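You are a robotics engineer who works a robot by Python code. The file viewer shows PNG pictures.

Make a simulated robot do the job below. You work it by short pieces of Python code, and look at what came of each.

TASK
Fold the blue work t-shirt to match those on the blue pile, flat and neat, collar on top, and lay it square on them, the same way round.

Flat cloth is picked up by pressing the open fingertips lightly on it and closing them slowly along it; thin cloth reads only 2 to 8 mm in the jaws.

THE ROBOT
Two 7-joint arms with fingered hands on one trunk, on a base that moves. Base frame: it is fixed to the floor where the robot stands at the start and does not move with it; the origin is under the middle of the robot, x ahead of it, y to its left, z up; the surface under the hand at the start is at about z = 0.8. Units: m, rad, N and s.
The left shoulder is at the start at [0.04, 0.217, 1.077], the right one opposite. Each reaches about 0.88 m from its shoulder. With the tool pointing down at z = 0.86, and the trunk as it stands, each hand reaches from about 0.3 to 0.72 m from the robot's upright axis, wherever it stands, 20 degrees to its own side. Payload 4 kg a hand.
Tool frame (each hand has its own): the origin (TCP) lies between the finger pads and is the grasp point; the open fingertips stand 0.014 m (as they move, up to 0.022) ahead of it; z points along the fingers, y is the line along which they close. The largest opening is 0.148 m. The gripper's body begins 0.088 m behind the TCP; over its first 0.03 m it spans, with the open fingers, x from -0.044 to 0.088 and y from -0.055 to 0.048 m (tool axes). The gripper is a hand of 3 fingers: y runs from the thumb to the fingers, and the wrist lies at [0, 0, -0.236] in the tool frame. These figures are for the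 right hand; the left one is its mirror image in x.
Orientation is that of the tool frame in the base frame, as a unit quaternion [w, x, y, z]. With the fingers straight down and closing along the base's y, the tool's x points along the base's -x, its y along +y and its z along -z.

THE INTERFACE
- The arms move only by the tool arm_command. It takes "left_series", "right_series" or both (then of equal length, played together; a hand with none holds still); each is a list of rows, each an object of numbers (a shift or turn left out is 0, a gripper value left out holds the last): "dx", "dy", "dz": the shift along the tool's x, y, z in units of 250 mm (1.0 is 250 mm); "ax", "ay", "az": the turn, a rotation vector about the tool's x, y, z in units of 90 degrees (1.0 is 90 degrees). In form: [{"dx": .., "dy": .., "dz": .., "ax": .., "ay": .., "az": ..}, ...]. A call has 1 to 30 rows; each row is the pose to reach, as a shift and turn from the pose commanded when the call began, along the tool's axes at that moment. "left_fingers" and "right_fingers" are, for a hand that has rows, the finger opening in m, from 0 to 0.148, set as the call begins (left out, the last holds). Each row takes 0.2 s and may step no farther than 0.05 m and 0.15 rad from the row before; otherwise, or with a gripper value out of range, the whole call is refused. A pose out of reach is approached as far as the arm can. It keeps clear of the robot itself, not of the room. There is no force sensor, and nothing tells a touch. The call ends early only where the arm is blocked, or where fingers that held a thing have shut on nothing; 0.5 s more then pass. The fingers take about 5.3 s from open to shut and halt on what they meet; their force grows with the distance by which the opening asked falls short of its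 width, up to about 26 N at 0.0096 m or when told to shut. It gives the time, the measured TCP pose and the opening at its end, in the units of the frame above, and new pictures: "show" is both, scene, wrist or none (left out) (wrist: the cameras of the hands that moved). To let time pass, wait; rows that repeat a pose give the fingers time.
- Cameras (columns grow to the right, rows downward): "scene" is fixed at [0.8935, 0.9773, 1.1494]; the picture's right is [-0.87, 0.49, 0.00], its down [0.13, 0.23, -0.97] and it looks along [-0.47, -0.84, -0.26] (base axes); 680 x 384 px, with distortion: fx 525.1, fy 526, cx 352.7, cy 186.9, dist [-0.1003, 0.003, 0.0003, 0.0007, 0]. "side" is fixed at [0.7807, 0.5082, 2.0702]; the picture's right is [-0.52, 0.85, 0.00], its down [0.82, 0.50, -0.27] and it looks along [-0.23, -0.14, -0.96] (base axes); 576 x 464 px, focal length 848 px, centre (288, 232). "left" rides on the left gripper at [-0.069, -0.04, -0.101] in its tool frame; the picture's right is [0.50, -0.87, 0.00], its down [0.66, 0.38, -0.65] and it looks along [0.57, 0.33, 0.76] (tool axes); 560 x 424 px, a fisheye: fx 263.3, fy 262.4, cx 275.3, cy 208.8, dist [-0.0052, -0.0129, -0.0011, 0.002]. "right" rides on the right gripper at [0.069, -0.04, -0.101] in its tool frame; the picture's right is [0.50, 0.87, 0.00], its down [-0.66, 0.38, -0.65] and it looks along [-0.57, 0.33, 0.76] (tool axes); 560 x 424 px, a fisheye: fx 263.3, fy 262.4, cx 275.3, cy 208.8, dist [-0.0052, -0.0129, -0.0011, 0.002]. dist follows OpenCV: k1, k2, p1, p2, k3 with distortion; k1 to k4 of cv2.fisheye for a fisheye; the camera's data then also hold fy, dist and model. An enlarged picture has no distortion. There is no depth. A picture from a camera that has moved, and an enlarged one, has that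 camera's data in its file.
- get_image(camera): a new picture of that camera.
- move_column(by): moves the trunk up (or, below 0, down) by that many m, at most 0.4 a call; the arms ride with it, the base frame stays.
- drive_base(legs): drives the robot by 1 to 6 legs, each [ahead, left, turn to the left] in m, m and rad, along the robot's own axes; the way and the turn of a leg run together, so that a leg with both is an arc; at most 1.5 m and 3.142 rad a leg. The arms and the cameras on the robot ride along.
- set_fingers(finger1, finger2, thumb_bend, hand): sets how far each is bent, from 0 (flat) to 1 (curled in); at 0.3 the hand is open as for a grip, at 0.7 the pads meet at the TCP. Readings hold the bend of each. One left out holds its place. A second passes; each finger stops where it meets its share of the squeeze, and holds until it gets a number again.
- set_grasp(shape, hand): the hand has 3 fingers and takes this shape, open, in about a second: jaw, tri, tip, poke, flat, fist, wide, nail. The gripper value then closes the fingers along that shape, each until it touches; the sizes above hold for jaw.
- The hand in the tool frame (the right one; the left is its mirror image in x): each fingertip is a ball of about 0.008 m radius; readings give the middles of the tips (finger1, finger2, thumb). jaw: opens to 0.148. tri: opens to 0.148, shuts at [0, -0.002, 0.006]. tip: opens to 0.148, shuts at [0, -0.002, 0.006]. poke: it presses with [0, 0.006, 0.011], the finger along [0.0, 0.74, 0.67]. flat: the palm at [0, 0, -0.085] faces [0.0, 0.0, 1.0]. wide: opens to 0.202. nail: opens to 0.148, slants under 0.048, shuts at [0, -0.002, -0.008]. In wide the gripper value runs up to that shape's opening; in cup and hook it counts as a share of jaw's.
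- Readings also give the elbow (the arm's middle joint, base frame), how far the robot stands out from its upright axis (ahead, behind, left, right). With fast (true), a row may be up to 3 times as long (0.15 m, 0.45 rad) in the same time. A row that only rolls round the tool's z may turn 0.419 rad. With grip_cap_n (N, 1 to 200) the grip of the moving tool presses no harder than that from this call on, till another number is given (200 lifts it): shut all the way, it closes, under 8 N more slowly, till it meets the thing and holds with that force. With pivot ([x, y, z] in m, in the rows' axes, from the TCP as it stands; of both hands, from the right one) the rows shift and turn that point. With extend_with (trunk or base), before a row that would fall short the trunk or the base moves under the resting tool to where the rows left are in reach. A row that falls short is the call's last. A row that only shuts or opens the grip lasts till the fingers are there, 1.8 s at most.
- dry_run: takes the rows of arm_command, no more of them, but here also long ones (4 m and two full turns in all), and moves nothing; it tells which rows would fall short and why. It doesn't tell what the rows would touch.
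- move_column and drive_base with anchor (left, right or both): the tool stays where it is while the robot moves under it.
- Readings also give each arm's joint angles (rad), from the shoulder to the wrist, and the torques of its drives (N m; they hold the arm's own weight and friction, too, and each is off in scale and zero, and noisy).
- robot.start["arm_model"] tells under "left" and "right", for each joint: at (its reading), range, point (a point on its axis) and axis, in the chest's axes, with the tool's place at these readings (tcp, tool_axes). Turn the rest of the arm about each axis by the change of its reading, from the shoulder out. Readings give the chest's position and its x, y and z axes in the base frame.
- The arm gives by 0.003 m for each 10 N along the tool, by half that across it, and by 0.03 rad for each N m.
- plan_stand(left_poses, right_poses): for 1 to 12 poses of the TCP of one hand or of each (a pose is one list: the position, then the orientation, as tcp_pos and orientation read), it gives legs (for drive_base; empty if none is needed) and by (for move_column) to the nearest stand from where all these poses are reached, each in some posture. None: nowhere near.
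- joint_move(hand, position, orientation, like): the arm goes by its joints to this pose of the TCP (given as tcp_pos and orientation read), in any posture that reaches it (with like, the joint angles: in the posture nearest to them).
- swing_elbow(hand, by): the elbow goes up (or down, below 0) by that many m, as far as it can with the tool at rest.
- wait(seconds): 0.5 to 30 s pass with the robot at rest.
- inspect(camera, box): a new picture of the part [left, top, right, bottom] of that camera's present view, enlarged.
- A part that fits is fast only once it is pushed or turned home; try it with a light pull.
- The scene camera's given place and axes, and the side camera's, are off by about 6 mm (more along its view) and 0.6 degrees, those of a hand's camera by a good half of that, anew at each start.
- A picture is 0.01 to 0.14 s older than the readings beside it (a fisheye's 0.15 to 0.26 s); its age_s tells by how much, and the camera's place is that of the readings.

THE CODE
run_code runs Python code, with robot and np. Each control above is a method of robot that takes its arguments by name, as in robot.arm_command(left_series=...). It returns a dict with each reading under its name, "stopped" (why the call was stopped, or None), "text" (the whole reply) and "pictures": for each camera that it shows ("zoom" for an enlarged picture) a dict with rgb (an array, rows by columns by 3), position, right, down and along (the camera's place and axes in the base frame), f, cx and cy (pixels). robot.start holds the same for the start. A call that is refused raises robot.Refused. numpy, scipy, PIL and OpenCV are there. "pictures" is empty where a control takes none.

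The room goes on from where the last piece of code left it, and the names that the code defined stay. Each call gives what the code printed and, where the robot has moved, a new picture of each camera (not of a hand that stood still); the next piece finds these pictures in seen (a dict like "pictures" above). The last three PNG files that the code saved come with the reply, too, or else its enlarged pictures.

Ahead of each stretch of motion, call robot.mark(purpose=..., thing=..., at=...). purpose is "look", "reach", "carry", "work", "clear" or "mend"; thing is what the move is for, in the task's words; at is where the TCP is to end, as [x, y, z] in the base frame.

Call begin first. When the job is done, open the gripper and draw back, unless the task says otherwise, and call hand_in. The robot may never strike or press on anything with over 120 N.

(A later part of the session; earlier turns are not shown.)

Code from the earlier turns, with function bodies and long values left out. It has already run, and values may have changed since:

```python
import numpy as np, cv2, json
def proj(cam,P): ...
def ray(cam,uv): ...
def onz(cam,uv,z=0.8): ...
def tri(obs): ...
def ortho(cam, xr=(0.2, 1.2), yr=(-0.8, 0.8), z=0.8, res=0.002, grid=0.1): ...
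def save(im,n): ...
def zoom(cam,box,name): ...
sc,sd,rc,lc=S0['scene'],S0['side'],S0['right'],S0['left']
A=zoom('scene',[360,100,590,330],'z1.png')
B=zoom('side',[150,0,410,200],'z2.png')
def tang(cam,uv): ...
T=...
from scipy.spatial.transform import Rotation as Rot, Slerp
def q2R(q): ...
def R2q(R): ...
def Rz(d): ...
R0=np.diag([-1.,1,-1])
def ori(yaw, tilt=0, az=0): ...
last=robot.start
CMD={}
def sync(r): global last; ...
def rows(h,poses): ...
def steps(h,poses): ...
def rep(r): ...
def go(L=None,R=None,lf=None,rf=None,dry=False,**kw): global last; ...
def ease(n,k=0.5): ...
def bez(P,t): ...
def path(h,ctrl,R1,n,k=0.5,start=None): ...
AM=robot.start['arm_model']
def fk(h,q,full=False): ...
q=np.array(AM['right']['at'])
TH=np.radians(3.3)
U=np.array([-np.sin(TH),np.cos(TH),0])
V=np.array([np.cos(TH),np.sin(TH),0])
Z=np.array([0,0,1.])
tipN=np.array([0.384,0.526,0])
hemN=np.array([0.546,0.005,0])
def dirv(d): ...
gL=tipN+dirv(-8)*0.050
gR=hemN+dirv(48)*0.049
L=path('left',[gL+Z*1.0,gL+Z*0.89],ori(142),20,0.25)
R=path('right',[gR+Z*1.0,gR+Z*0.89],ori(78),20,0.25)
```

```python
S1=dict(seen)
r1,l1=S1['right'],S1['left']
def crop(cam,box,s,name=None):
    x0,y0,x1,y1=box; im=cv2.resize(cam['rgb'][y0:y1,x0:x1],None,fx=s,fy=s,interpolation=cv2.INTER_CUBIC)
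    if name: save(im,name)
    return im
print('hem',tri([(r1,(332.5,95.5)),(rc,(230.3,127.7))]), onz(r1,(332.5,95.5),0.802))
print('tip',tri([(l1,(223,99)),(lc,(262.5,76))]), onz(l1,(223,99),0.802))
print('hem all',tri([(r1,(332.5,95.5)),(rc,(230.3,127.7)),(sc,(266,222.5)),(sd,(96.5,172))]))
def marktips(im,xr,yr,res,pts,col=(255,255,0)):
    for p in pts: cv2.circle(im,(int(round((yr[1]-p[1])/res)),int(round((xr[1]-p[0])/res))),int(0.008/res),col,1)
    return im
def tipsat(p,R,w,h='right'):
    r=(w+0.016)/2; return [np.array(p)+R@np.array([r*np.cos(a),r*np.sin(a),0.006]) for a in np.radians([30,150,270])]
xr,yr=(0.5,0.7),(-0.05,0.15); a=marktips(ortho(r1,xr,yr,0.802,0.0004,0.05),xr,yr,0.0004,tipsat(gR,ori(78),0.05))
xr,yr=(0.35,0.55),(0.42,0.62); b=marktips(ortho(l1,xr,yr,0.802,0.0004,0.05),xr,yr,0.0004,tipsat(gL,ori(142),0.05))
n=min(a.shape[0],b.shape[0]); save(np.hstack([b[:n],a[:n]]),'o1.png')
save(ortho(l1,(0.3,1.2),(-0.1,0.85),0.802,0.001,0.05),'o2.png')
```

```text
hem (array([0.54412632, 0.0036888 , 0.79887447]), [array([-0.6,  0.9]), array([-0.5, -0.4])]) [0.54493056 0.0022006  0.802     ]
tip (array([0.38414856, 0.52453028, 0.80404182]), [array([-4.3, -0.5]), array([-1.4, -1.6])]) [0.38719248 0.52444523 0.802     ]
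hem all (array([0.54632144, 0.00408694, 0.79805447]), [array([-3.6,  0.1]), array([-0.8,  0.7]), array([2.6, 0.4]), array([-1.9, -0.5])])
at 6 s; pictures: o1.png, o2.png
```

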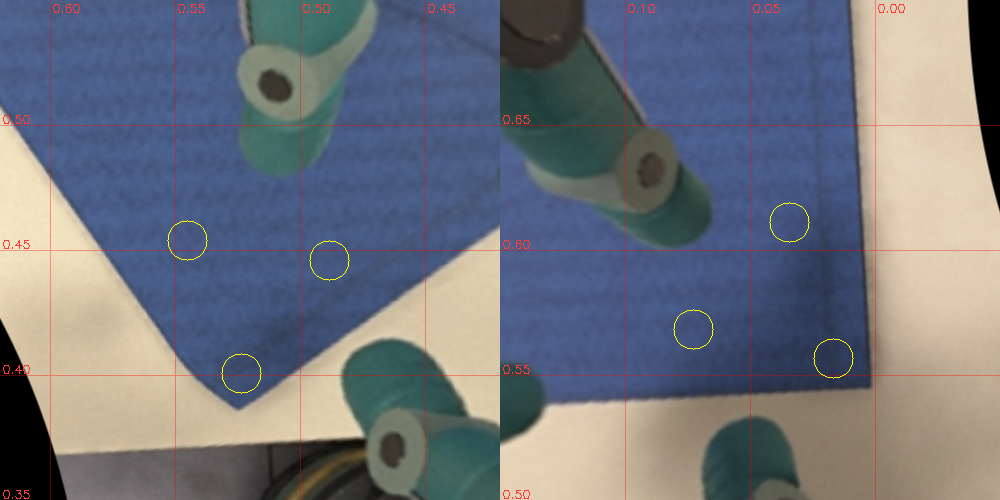

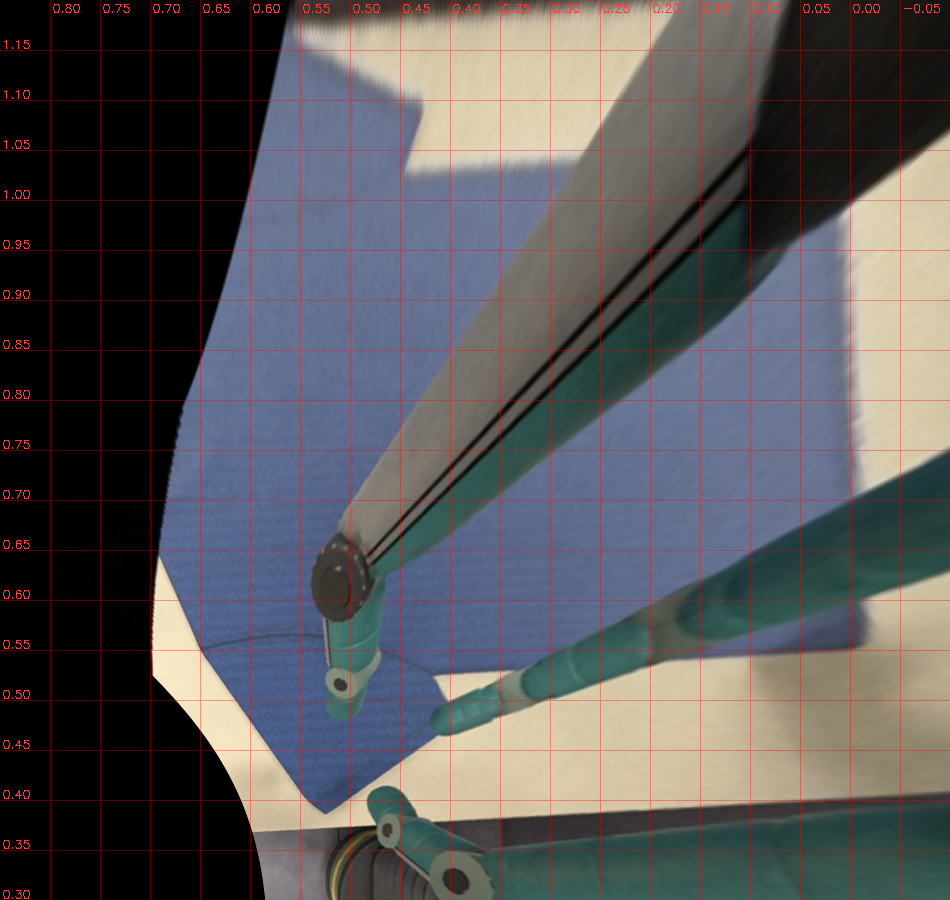

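```python
L=path('left',[gL+Z*0.8135],ori(142),7,1.0); R=path('right',[gR+Z*0.8135],ori(78),7,1.0)
r=go(L,R)
zl=zoom('left',[180,110,380,290],'z1.png'); zr=zoom('right',[180,110,380,290],'z2.png')
```

```text
t 7.6 stopped None base [0.0015, -0.0012, -0.0] chest z 1.0758
left [0.4328, 0.5177, 0.8164] err mm [-0.7 -1.3  2.9] rot 0.004 w 0.0484 
  tips [[-0.0273, 0.0151, 0.007], [0.0276, 0.0164, 0.0054], [0.0, -0.0331, 0.0061]] 
  q [-0.709, 2.248, -0.009, 1.618, -1.175, 0.96, 0.695] tq [8.32, 7.44, 4.67, -3.77, 0.26, -0.07, -0.02] elb [0.212, 0.501, 1.231]
right [0.5775, 0.0406, 0.8162] err mm [-1.3 -0.8  2.7] rot 0.003 w 0.0499 
  tips [[0.0284, 0.0161, 0.0054], [-0.028, 0.0155, 0.0067], [0.0002, -0.0332, 0.0053]] 
  q [1.62, -0.012, -1.761, 1.028, -1.953, 1.714, 0.712] tq [18.18, -0.7, 4.81, -0.3, 0.11, 0.2, 0.04] elb [0.405, -0.183, 1.089]
z1.png {'position': array([0.403, 0.592, 0.917]), 'right': array([ 0.928,  0.374, -0.006]), 'down': array([ 0.286, -0.698,  0.656]), 'along': array([ 0.242, -0.61 , -0.754]), 'f': np.float64(663.4), 'cx': np.float64(265.2), 'cy': np.float64(306.8), 'age_s': np.float64(0.177), 'rgb': (560, 560, 3)}
z2.png {'position': array([ 0.602, -0.036,  0.917]), 'right': array([-0.952, -0.307,  0.002]), 'down': array([-0.231,  0.719,  0.655]), 'along': array([-0.202,  0.623, -0.756]), 'f': np.float64(663.4), 'cx': np.float64(265.2), 'cy': np.float64(306.8), 'age_s': np.float64(0.207), 'rgb': (560, 560, 3)}
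at 8 s; pictures: scene, right, left, side, z1.png, z2.png
```

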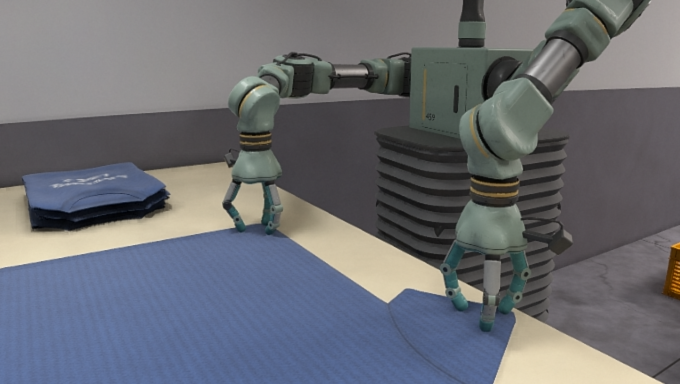

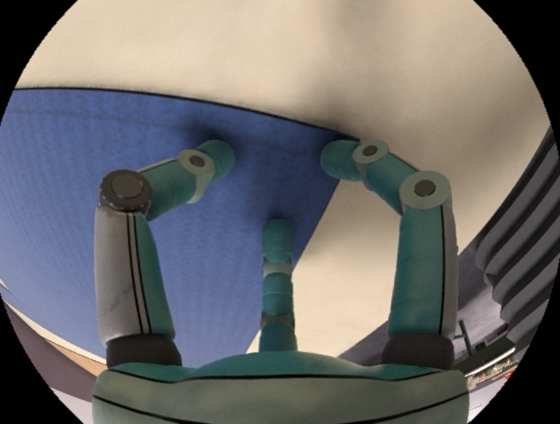

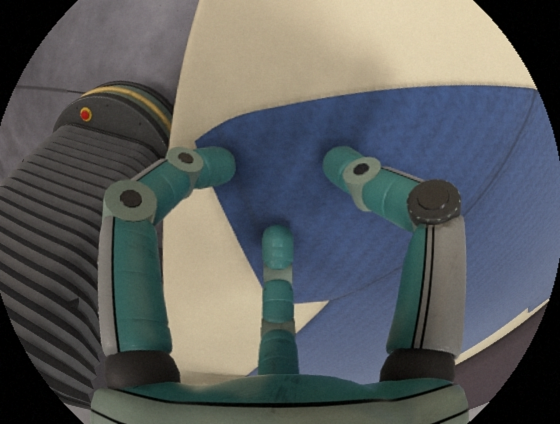

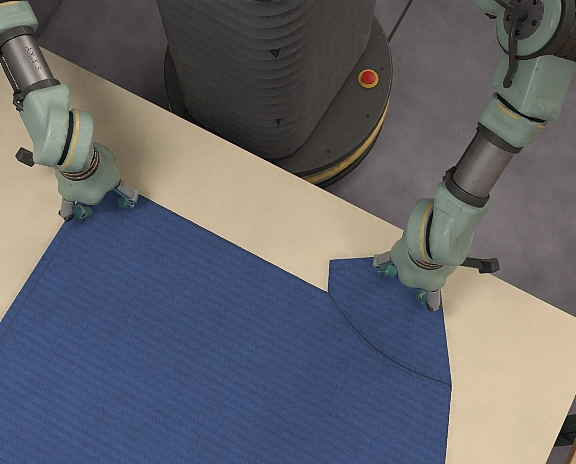

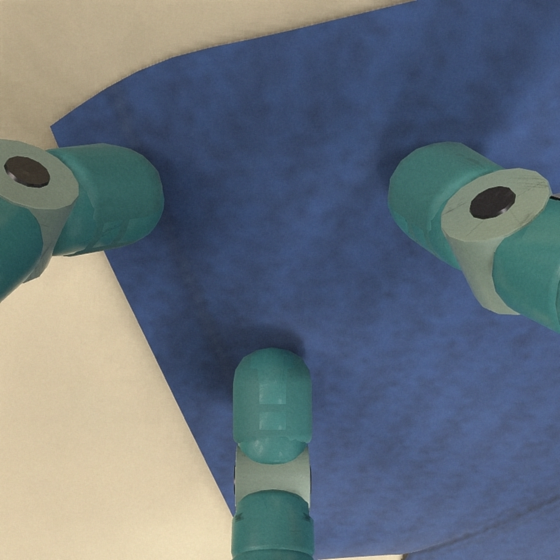

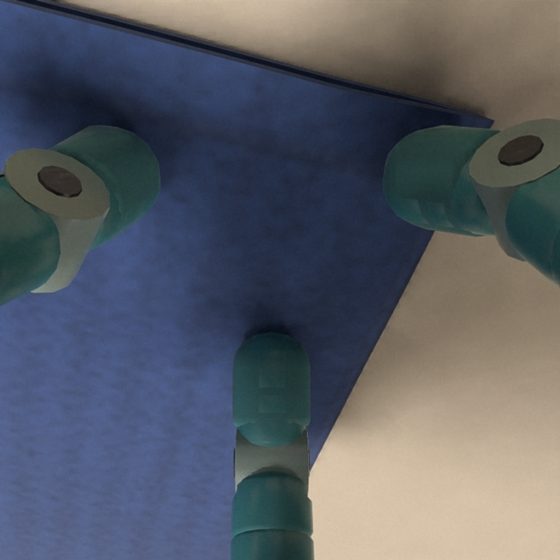

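```python
pL=gL+dirv(-8)*0.011-U*0.005+Z*0.8125; pR=gR+dirv(48)*0.011+U*0.005+Z*0.8125
def lin(h,p,n,R=None,z0=None):
    p0,Ra=CMD[h]; R=Ra if R is None else R; s=Slerp([0,1],Rot.from_matrix([Ra,R])); out=[]
    for i in range(1,n+1):
        q=p0+(np.array(p)-p0)*i/n
        if z0 is not None: q[2]=z0
        out.append((q,s(i/n).as_matrix()))
    return out
r=go(lin('left',pL,10,z0=0.8125),lin('right',pR,10,z0=0.8125),lf=0.0,rf=0.0)
zl=zoom('left',[180,110,380,290],'z1.png'); zr=zoom('right',[180,110,380,290],'z2.png')
```

```text
t 10.3 stopped None base [0.0015, -0.0012, -0.0] chest z 1.0757
left [0.4447, 0.5113, 0.8165] err mm [ 0.  -1.2  4. ] rot 0.003 w 0.0004 
  tips [[-0.0077, 0.0067, 0.0064], [0.0081, 0.0058, 0.0064], [-0.0004, -0.0077, 0.0055]] 
  q [-0.747, 2.269, 0.026, 1.59, -1.157, 0.967, 0.693] tq [8.31, 6.79, 3.67, -3.46, 0.19, -0.11, -0.01] elb [0.222, 0.496, 1.229]
right [0.5854, 0.0538, 0.8167] err mm [-0.5 -0.8  4.2] rot 0.003 w 0.0 
  tips [[0.0104, 0.0069, 0.0076], [-0.0069, 0.0045, 0.0059], [0.0002, -0.0063, 0.0057]] 
  q [1.614, -0.072, -1.766, 0.918, -1.941, 1.723, 0.66] tq [17.04, -0.52, 4.08, 0.32, -0.04, -0.03, 0.1] elb [0.402, -0.161, 1.087]
z1.png {'position': array([0.415, 0.586, 0.917]), 'right': array([ 0.928,  0.372, -0.004]), 'down': array([ 0.283, -0.699,  0.656]), 'along': array([ 0.242, -0.61 , -0.755]), 'f': np.float64(663.4), 'cx': np.float64(265.2), 'cy': np.float64(306.8), 'age_s': np.float64(0.187), 'rgb': (560, 560, 3)}
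z2.png {'position': array([ 0.61 , -0.023,  0.917]), 'right': array([-0.952, -0.306,  0.002]), 'down': array([-0.23 ,  0.72 ,  0.655]), 'along': array([-0.202,  0.623, -0.756]), 'f': np.float64(663.4), 'cx': np.float64(265.2), 'cy': np.float64(306.8), 'age_s': np.float64(0.218), 'rgb': (560, 560, 3)}
at 10 s; pictures: scene, right, left, side, z1.png, z2.png
```

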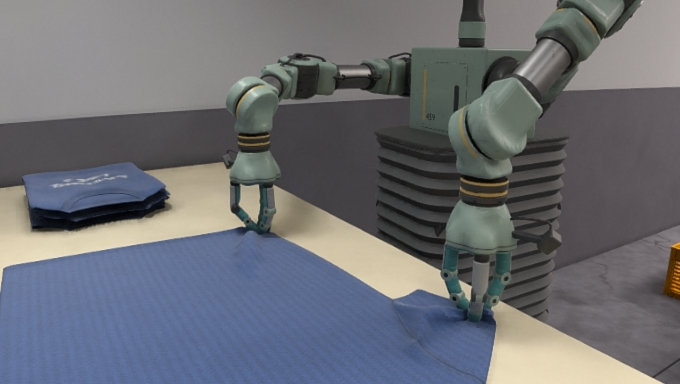

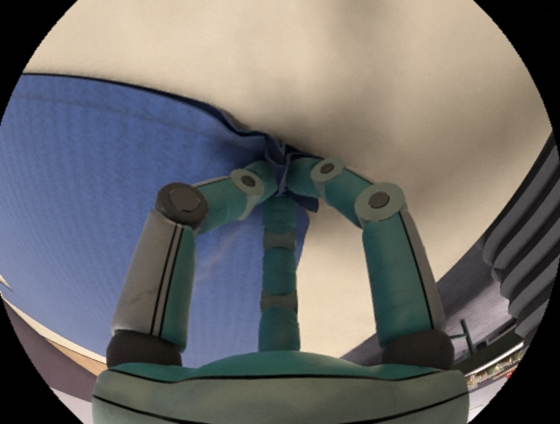

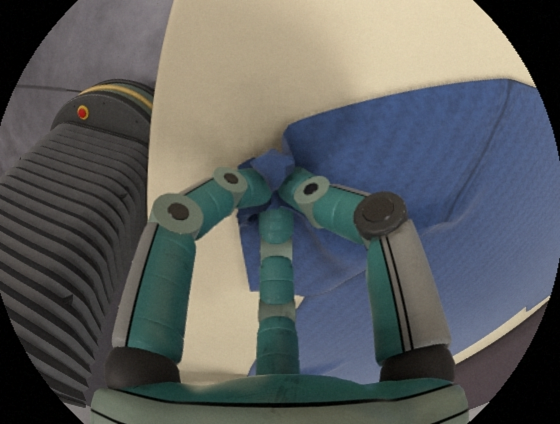

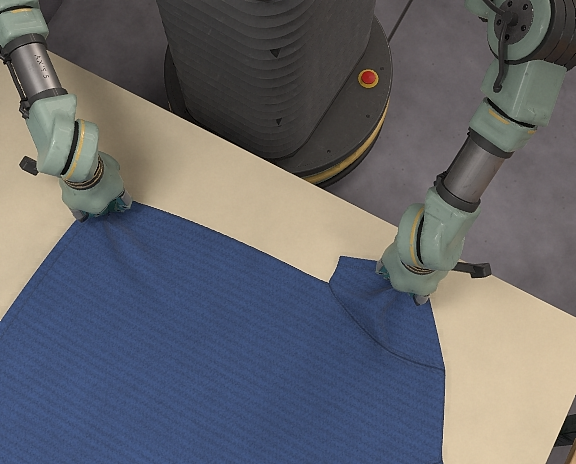

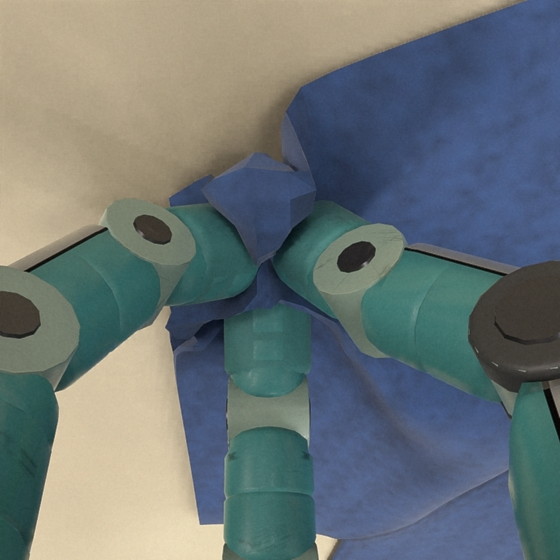

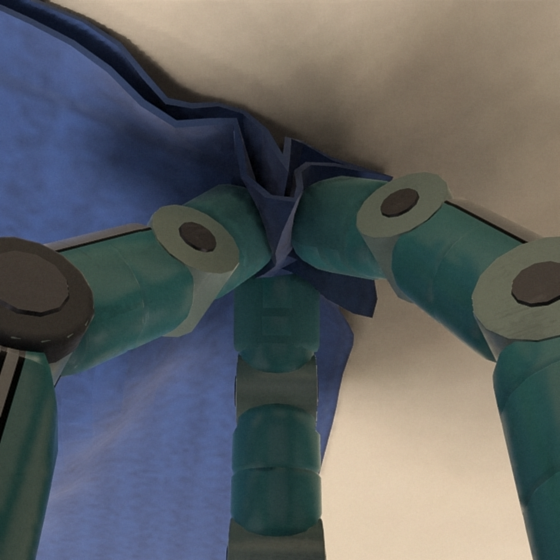

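```python
S2=dict(seen)
save(np.vstack([ortho(S2['scene'],(0.3,1.1),(-0.15,0.8),0.802,0.0015,0.05),ortho(S2['side'],(0.3,1.1),(-0.15,0.8),0.802,0.0015,0.05)]),'o1.png')
z=zoom('scene',[0,240,70,290],'z1.png')
print(onz(S2['scene'],(3.5,268),0.802), onz(S2['side'],(329.5,282),0.802), onz(S2['side'],(444.5,371),0.802))
eL=CMD['left'][0]-V*0.205; eL[2]=0.865
eR=CMD['right'][0]-V*0.212; eR[2]=0.838
L=path('left',[CMD['left'][0]+Z*0.03-V*0.02,eL+V*0.08,eL],ori(142),14,0.8); R=path('right',[CMD['right'][0]+Z*0.025-V*0.02,eR+V*0.08,eR],ori(78),14,0.8)
go(L,R,dry=True)
```

```text
z1.png {'position': array([0.894, 0.977, 1.149]), 'right': array([-0.872,  0.489,  0.   ]), 'down': array([ 0.127,  0.227, -0.966]), 'along': array([-0.472, -0.842, -0.261]), 'f': np.float64(3740.3), 'cx': np.float64(2706.3), 'cy': np.float64(-390.1), 'age_s': np.float64(0.109), 'rgb': (385, 680, 3)}
[1.02765084 0.02168877 0.802     ] [0.50707042 0.41554538 0.802     ] [0.53441543 0.63039685 0.802     ]
[('left', (np.float64(0.0245), 0.0)), ('right', (np.float64(0.0251), 0.0))]
every row is in reach
left fingertips at the last pose, as now bent (base frame): [[0.228, 0.499, 0.86], [0.242, 0.49, 0.86], [0.244, 0.506, 0.86]]
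right fingertips at the last pose, as now bent (base frame): [[0.364, 0.033, 0.832], [0.37, 0.05, 0.833], [0.38, 0.04, 0.833]]
at 10 s; pictures: scene, side, o1.png, z1.png
```

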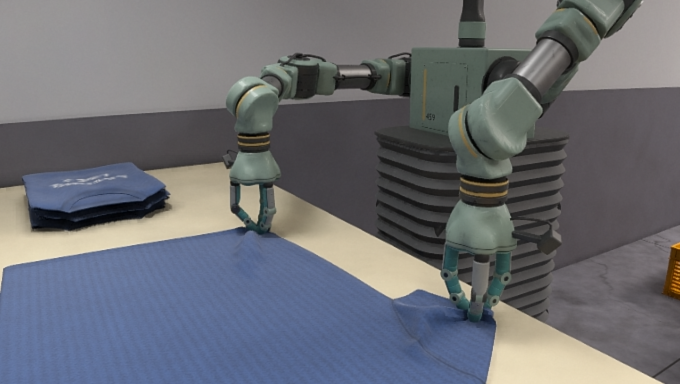

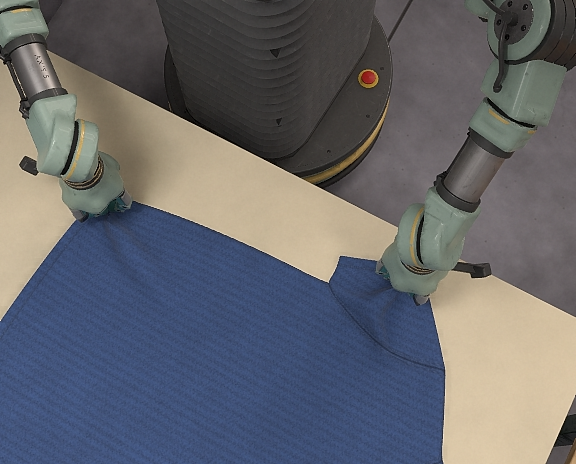

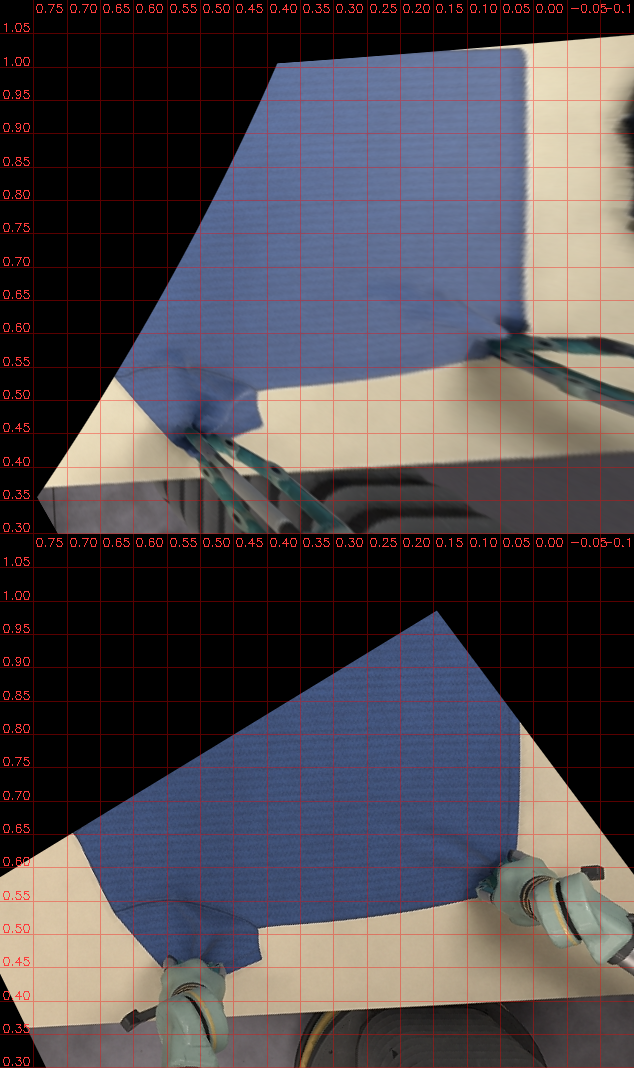

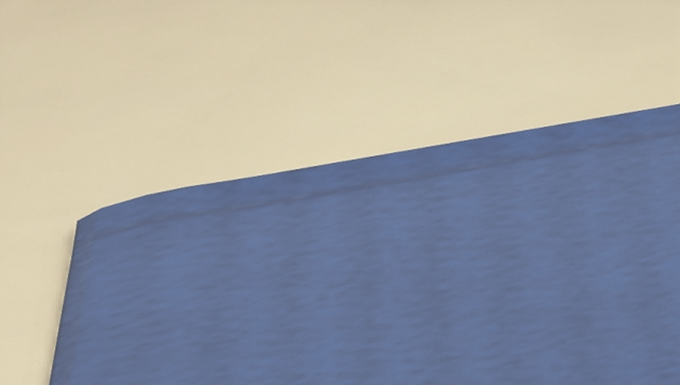

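```python
robot.mark(purpose='work',thing='blue work t-shirt: draw it near and fold its near side in',at=[float(x) for x in eL])
r=go(L,R)
S3=dict(seen); 
a=robot.get_image(camera='scene')['pictures']['scene']; b=robot.get_image(camera='side')['pictures']['side']
save(np.hstack([ortho(a,(0.15,1.0),(-0.15,0.8),0.802,0.0015,0.05),ortho(b,(0.15,1.0),(-0.15,0.8),0.802,0.0015,0.05)]),'o1.png')
```

```text
t 13.6 stopped None base [0.0015, -0.0012, -0.0] chest z 1.0767
left [0.2393, 0.4996, 0.8666] err mm [-0.7 -1.1  1.6] rot 0.004 w 0.0004 
  tips [[-0.0077, 0.0067, 0.0064], [0.0081, 0.0058, 0.0064], [-0.0004, -0.0077, 0.0055]] 
  q [0.047, 2.328, -0.74, 2.236, -1.344, 0.78, 0.84] tq [3.76, 10.21, 3.32, -2.62, 0.01, -0.02, 0.03] elb [0.051, 0.496, 1.314]
right [0.3733, 0.041, 0.8397] err mm [-0.9 -1.4  1.7] rot 0.003 w 0.0 
  tips [[0.0093, 0.0067, 0.0066], [-0.0069, 0.0045, 0.0059], [0.0002, -0.0063, 0.0057]] 
  q [1.637, 0.14, -1.644, 1.951, -2.096, 1.791, 1.459] tq [15.78, -0.43, 6.68, 0.72, 0.16, 0.24, 0.11] elb [0.405, -0.238, 1.099]
at 14 s; pictures: scene, right, left, side, o1.png
```

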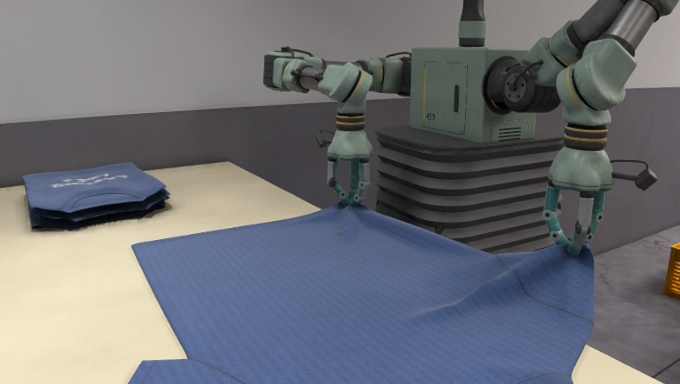

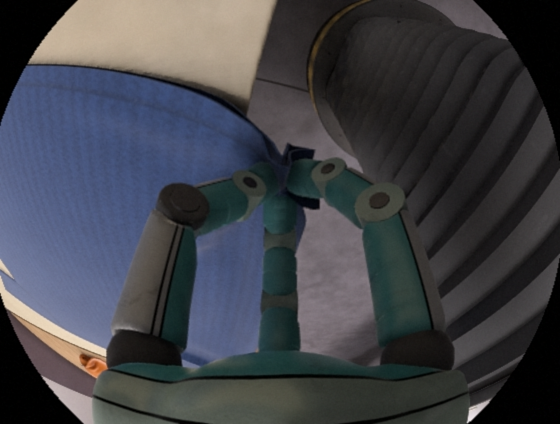

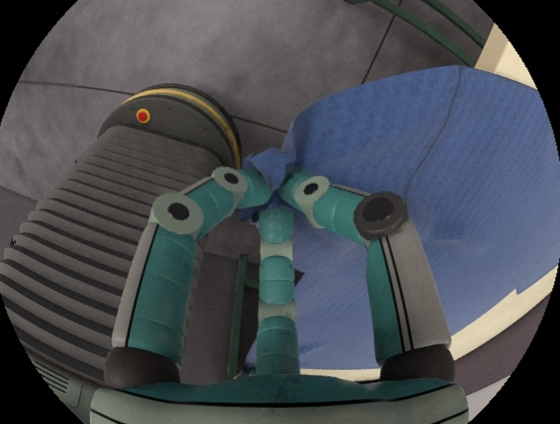

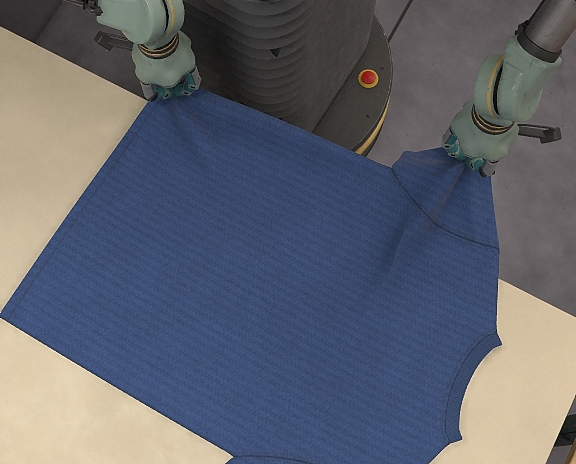

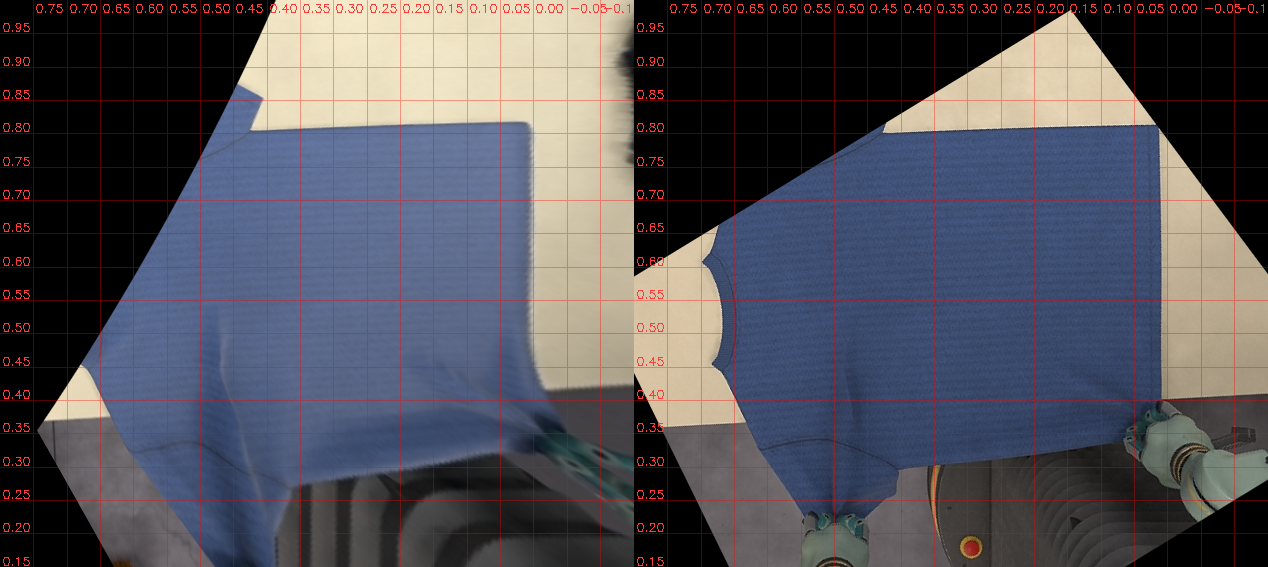

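```python
pl0,pr0=CMD['left'][0].copy(),CMD['right'][0].copy()
V2=dirv(2.3); U2=dirv(92.3)
ex=0.02
FL=pl0+V2*(0.174-ex); FR=pr0+V2*(0.062-ex); FL[2]=FR[2]=0.809
def arcpt(F,rad,th,sgn=1,Vd=None): 
    Vd=V2 if Vd is None else Vd
    return F-sgn*Vd*rad*np.cos(np.radians(th))+Z*rad*np.sin(np.radians(th))
L=[(pl0-V2*0.007,ori(142)),(pl0-V2*0.016+Z*0.002,ori(142)),(pl0-V2*0.019+Z*0.008,ori(142))]
R=[(pr0-V2*0.007,ori(78)),(pr0-V2*0.016+Z*0.001,ori(78)),(pr0-V2*0.019+Z*0.003,ori(78))]
n=13
for t in ease(n,0.4):
    thL=21+(128-21)*t; thR=30+(128-30)*t
    radL=0.183+(0.163-0.183)*t; radR=0.069+(0.058-0.069)*t
    k=max(0,(t-0.4)/0.6)
    L.append((arcpt(FL,radL,thL),ori(142,5*k,182))); R.append((arcpt(FR,radR,thR),ori(78,20*k,182)))
print(FL,FR,L[-1][0],R[-1][0])
d=go(L,R,dry=True)
if 'every row' in d['text']:
    robot.mark(purpose='work',thing='blue work t-shirt: fold the near side in',at=[float(x) for x in L[-1][0]])
    r=go(L,R)
def maps(xr=(0.3,0.95),yr=(-0.1,0.8),res=0.0015,z=0.803,name='o1.png'):
    global SC,SD
    SC=robot.get_image(camera='scene')['pictures']['scene']; SD=robot.get_image(camera='side')['pictures']['side']
    save(np.hstack([ortho(SC,xr,yr,z,res,0.05),ortho(SD,xr,yr,z,res,0.05)]),name)
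maps()
```

```text
[0.39391004 0.5068984  0.809     ] [0.41617772 0.04406236 0.809     ] [0.49418201 0.51092574 0.93744575] [0.45185731 0.0454954  0.85470462]
[('left', (np.float64(0.0298), 0.013)), ('right', (np.float64(0.0101), 0.054))]
every row is in reach
left fingertips at the last pose, as now bent (base frame): [[0.482, 0.509, 0.934], [0.495, 0.5, 0.933], [0.497, 0.516, 0.933]]
right fingertips at the last pose, as now bent (base frame): [[0.44, 0.037, 0.852], [0.445, 0.053, 0.851], [0.455, 0.043, 0.848]]
t 17.7 stopped None base [0.0015, -0.0012, -0.0] chest z 1.076
left [0.4933, 0.5097, 0.9393] err mm [-0.9 -1.2  1.9] rot 0.004 w 0.0004 
  tips [[-0.0077, 0.0067, 0.0064], [0.0081, 0.0058, 0.0064], [-0.0004, -0.0077, 0.0055]] 
  q [-0.738, 2.396, 0.18, 1.236, -1.169, 1.524, 0.356] tq [10.6, 7.22, 3.84, -5.34, -0.09, 0.0, 0.08] elb [0.245, 0.46, 1.258]
right [0.4505, 0.0445, 0.8562] err mm [-1.4 -1.   1.5] rot 0.005 w 0.0 
  tips [[0.0103, 0.0069, 0.0072], [-0.0069, 0.0045, 0.0059], [0.0002, -0.0063, 0.0057]] 
  q [1.653, 0.056, -1.695, 1.297, -1.777, 1.955, 0.794] tq [18.49, -0.55, 5.99, -0.16, 0.22, 0.31, 0.0] elb [0.405, -0.207, 1.103]
at 18 s; pictures: scene, right, left, side, o1.png
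```

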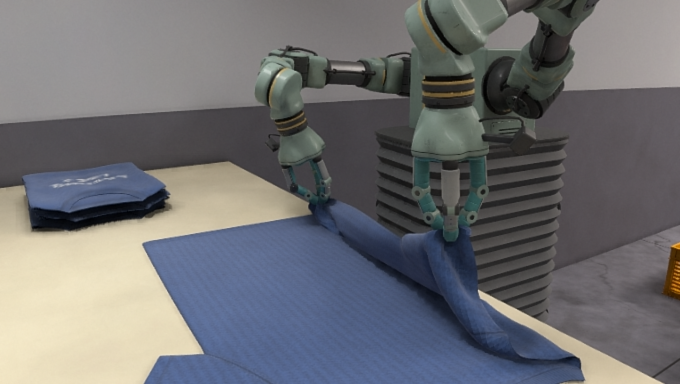

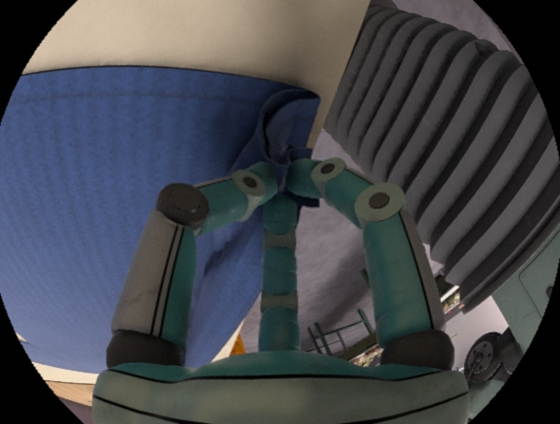

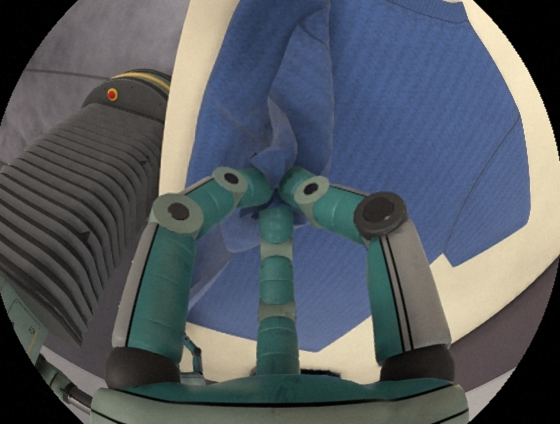

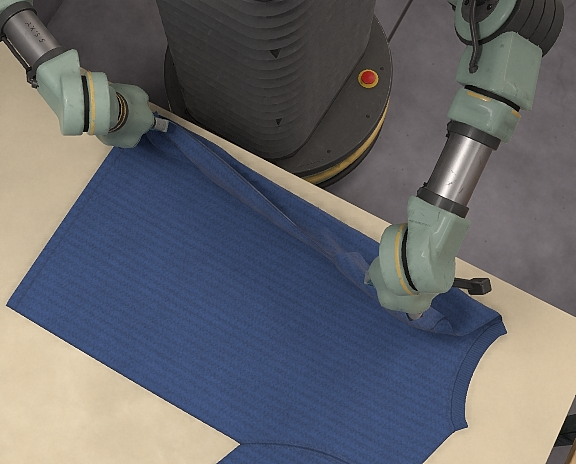

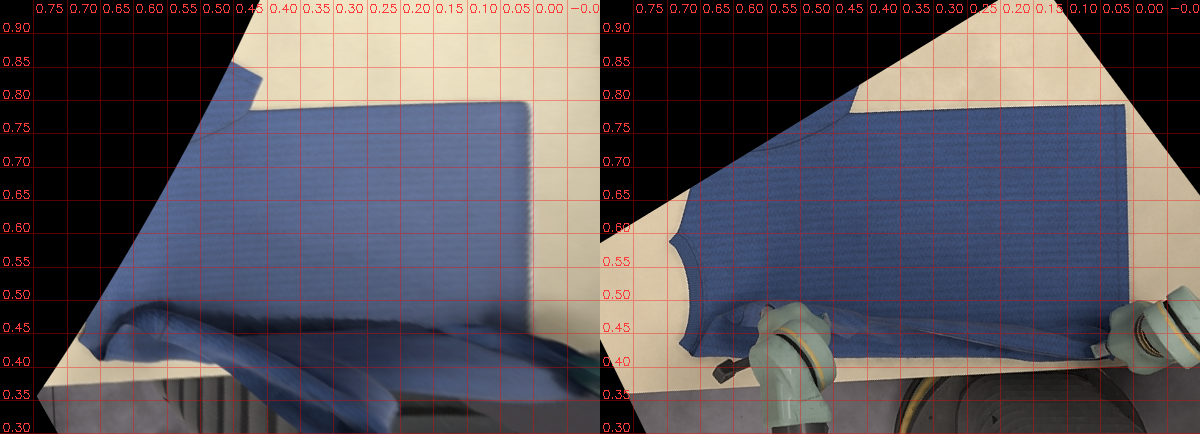

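```python
a=zoom('scene',[290,180,600,384],'z1.png'); b=zoom('side',[330,210,540,380],'z2.png'); c=zoom('side',[110,90,390,310],'z3.png')
```

```text
z1.png {'position': array([0.894, 0.977, 1.149]), 'right': array([-0.872,  0.489,  0.   ]), 'down': array([ 0.127,  0.227, -0.966]), 'along': array([-0.472, -0.842, -0.261]), 'f': np.float64(955.7), 'cx': np.float64(164.1), 'cy': np.float64(12.8), 'age_s': np.float64(0.127), 'rgb': (385, 680, 3)}
z2.png {'position': array([0.781, 0.508, 2.07 ]), 'right': array([-0.521,  0.854,  0.   ]), 'down': array([ 0.821,  0.501, -0.274]), 'along': array([-0.234, -0.143, -0.962]), 'f': np.float64(2313.2), 'cx': np.float64(-113.2), 'cy': np.float64(60.0), 'age_s': np.float64(0.135), 'rgb': (464, 576, 3)}
z3.png {'position': array([0.781, 0.508, 2.07 ]), 'right': array([-0.521,  0.854,  0.   ]), 'down': array([ 0.821,  0.501, -0.274]), 'along': array([-0.234, -0.143, -0.962]), 'f': np.float64(1743.4), 'cx': np.float64(366.2), 'cy': np.float64(297.8), 'age_s': np.float64(0.135), 'rgb': (464, 576, 3)}
at 18 s; pictures: z1.png, z2.png, z3.png
```

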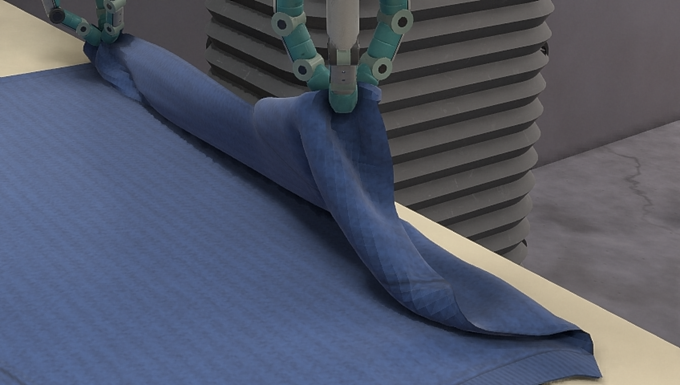

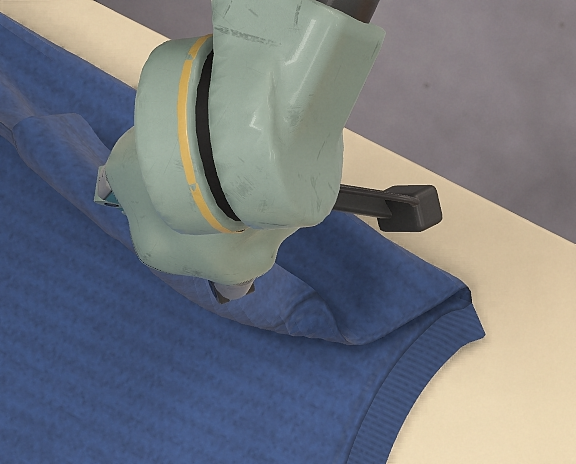

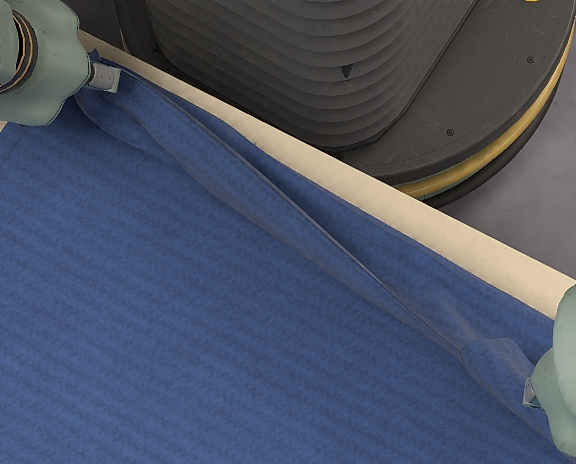

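```python
topL=np.array([0.368,0.516,0.972]); topR=np.array([0.44,0.047,0.861])
L=path('left',[np.array([0.45,0.512,0.975]),topL],ori(142),7,0.8); R=path('right',[topR],ori(78,20,182),7,0.8)
robot.mark(purpose='mend',thing='blue work t-shirt: near fold too close to the collar',at=topL.tolist())
r=go(L,R); maps()
b=zoom('side',[330,210,540,380],'z2.png')
```

```text
t 20.0 stopped None base [0.0015, -0.0012, -0.0] chest z 1.076
left [0.3677, 0.5149, 0.9734] err mm [-0.3 -1.1  1.4] rot 0.004 w 0.0004 
  tips [[-0.0077, 0.0067, 0.0064], [0.0081, 0.0058, 0.0064], [-0.0004, -0.0077, 0.0055]] 
  q [-0.122, 2.244, -0.159, 1.77, -1.337, 1.422, 0.56] tq [6.15, 10.21, 5.0, -4.4, -0.11, 0.02, 0.01] elb [0.097, 0.505, 1.296]
right [0.4396, 0.0463, 0.862] err mm [-0.4 -0.7  1. ] rot 0.005 w 0.0 
  tips [[0.0103, 0.0069, 0.0072], [-0.0069, 0.0045, 0.0059], [0.0002, -0.0063, 0.0057]] 
  q [1.658, 0.065, -1.679, 1.347, -1.773, 1.951, 0.84] tq [18.75, 0.71, 6.24, 0.43, 0.27, 0.31, 0.11] elb [0.405, -0.21, 1.106]
z2.png {'position': array([0.781, 0.508, 2.07 ]), 'right': array([-0.521,  0.854,  0.   ]), 'down': array([ 0.821,  0.501, -0.274]), 'along': array([-0.234, -0.143, -0.962]), 'f': np.float64(2313.2), 'cx': np.float64(-113.2), 'cy': np.float64(60.0), 'age_s': np.float64(0.125), 'rgb': (464, 576, 3)}
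at 21 s; pictures: scene, right, left, side, o1.png, z2.png
```

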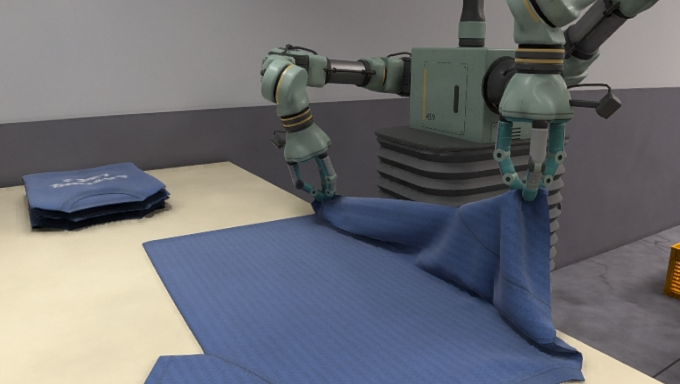

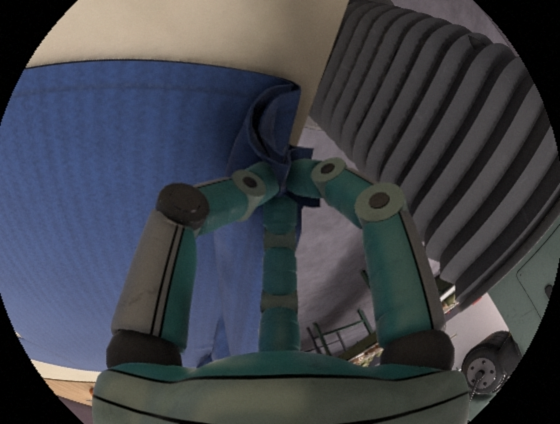

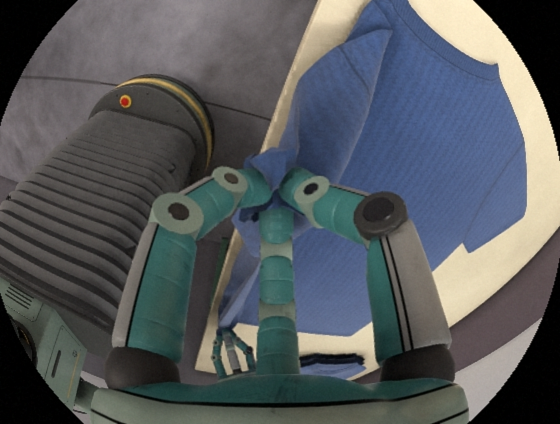

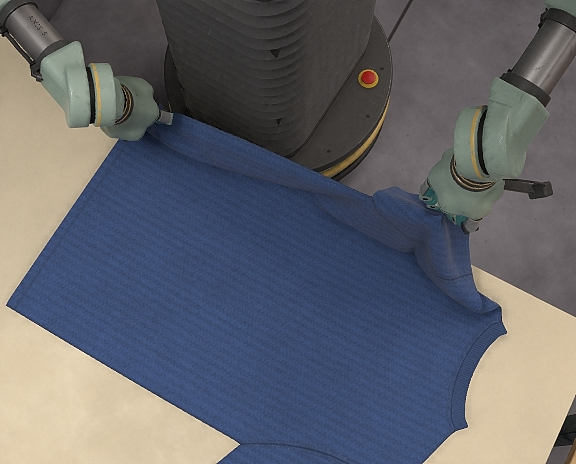

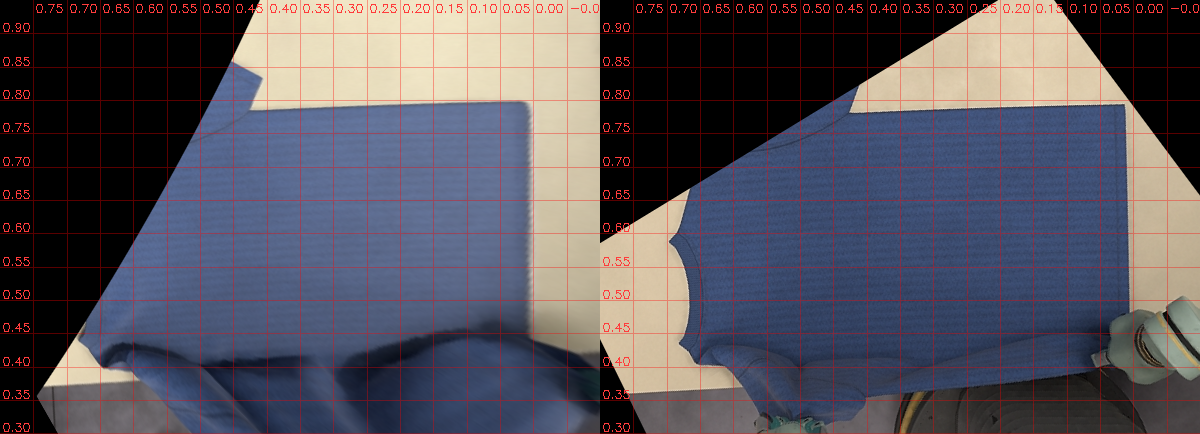

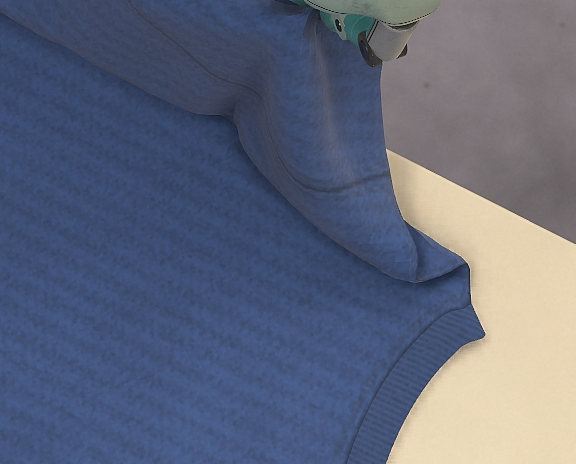

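```python
def spline(h,keys,n,k=0.4,ts=None):
    # keys: list of (pos,R); smooth path through them
    from scipy.interpolate import PchipInterpolator as PI
    K=[CMD[h]]+list(keys); t=np.linspace(0,1,len(K)) if ts is None else np.array(ts)
    f=PI(t,np.array([np.array(p,float) for p,_ in K])); s=Slerp(t,Rot.from_matrix([R for _,R in K]))
    return [(f(x),s(min(x,1)).as_matrix()) for x in ease(n,k)]
ts=[0,0.2,0.36,0.62,1]
L=spline('left',[((0.30,0.507,0.957),ori(142)),((0.256,0.503,0.912),ori(142)),((0.355,0.514,0.925),ori(142)),((0.49,0.521,0.852),ori(142,5,182))],22,0.3,ts)
R=spline('right',[((0.41,0.046,0.862),ori(78,12,182)),((0.394,0.046,0.855),ori(78,8,182)),((0.418,0.047,0.858),ori(78,18,182)),((0.457,0.048,0.840),ori(78,33,182))],22,0.3,ts)
print(max(np.linalg.norm(a[0]-b[0]) for a,b in zip(L,R)))
d=go(L,R,dry=True)
if 'every row' in d['text']:
    robot.mark(purpose='mend',thing='blue work t-shirt: lay the near fold anew',at=[float(x) for x in L[-1][0]])
    r=go(L,R); maps(); b=zoom('scene',[290,180,600,384],'z2.png')
```

```text
0.48658725293969013
[('left', (np.float64(0.0267), 0.012)), ('right', (np.float64(0.0068), 0.035))]
every row is in reach
left fingertips at the last pose, as now bent (base frame): [[0.478, 0.519, 0.849], [0.491, 0.51, 0.847], [0.493, 0.526, 0.847]]
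right fingertips at the last pose, as now bent (base frame): [[0.445, 0.039, 0.84], [0.45, 0.055, 0.838], [0.458, 0.046, 0.833]]
t 25.6 stopped None base [0.0015, -0.0012, -0.0] chest z 1.0761
left [0.4895, 0.52, 0.8536] err mm [-0.5 -1.   1.6] rot 0.005 w 0.0004 
  tips [[-0.008, 0.0059, 0.0064], [0.0081, 0.0058, 0.0064], [-0.0004, -0.0077, 0.0055]] 
  q [-0.895, 2.307, 0.258, 1.281, -1.222, 1.346, 0.475] tq [10.65, 5.87, 4.45, -5.43, 0.03, -0.06, 0.05] elb [0.254, 0.482, 1.211]
right [0.456, 0.0473, 0.8419] err mm [-1.  -0.7  1.9] rot 0.005 w 0.0 
  tips [[0.0103, 0.0069, 0.0072], [-0.0069, 0.0045, 0.0059], [0.0002, -0.0063, 0.0057]] 
  q [1.614, -0.065, -1.815, 0.939, -1.67, 2.152, 0.445] tq [19.15, -0.55, 5.02, -0.62, 0.37, 0.57, 0.02] elb [0.403, -0.164, 1.085]
z2.png {'position': array([0.894, 0.977, 1.149]), 'right': array([-0.872,  0.489,  0.   ]), 'down': array([ 0.127,  0.227, -0.966]), 'along': array([-0.472, -0.842, -0.261]), 'f': np.float64(955.7), 'cx': np.float64(164.1), 'cy': np.float64(12.8), 'age_s': np.float64(0.111), 'rgb': (385, 680, 3)}
at 26 s; pictures: scene, right, left, side, o1.png, z2.png
```

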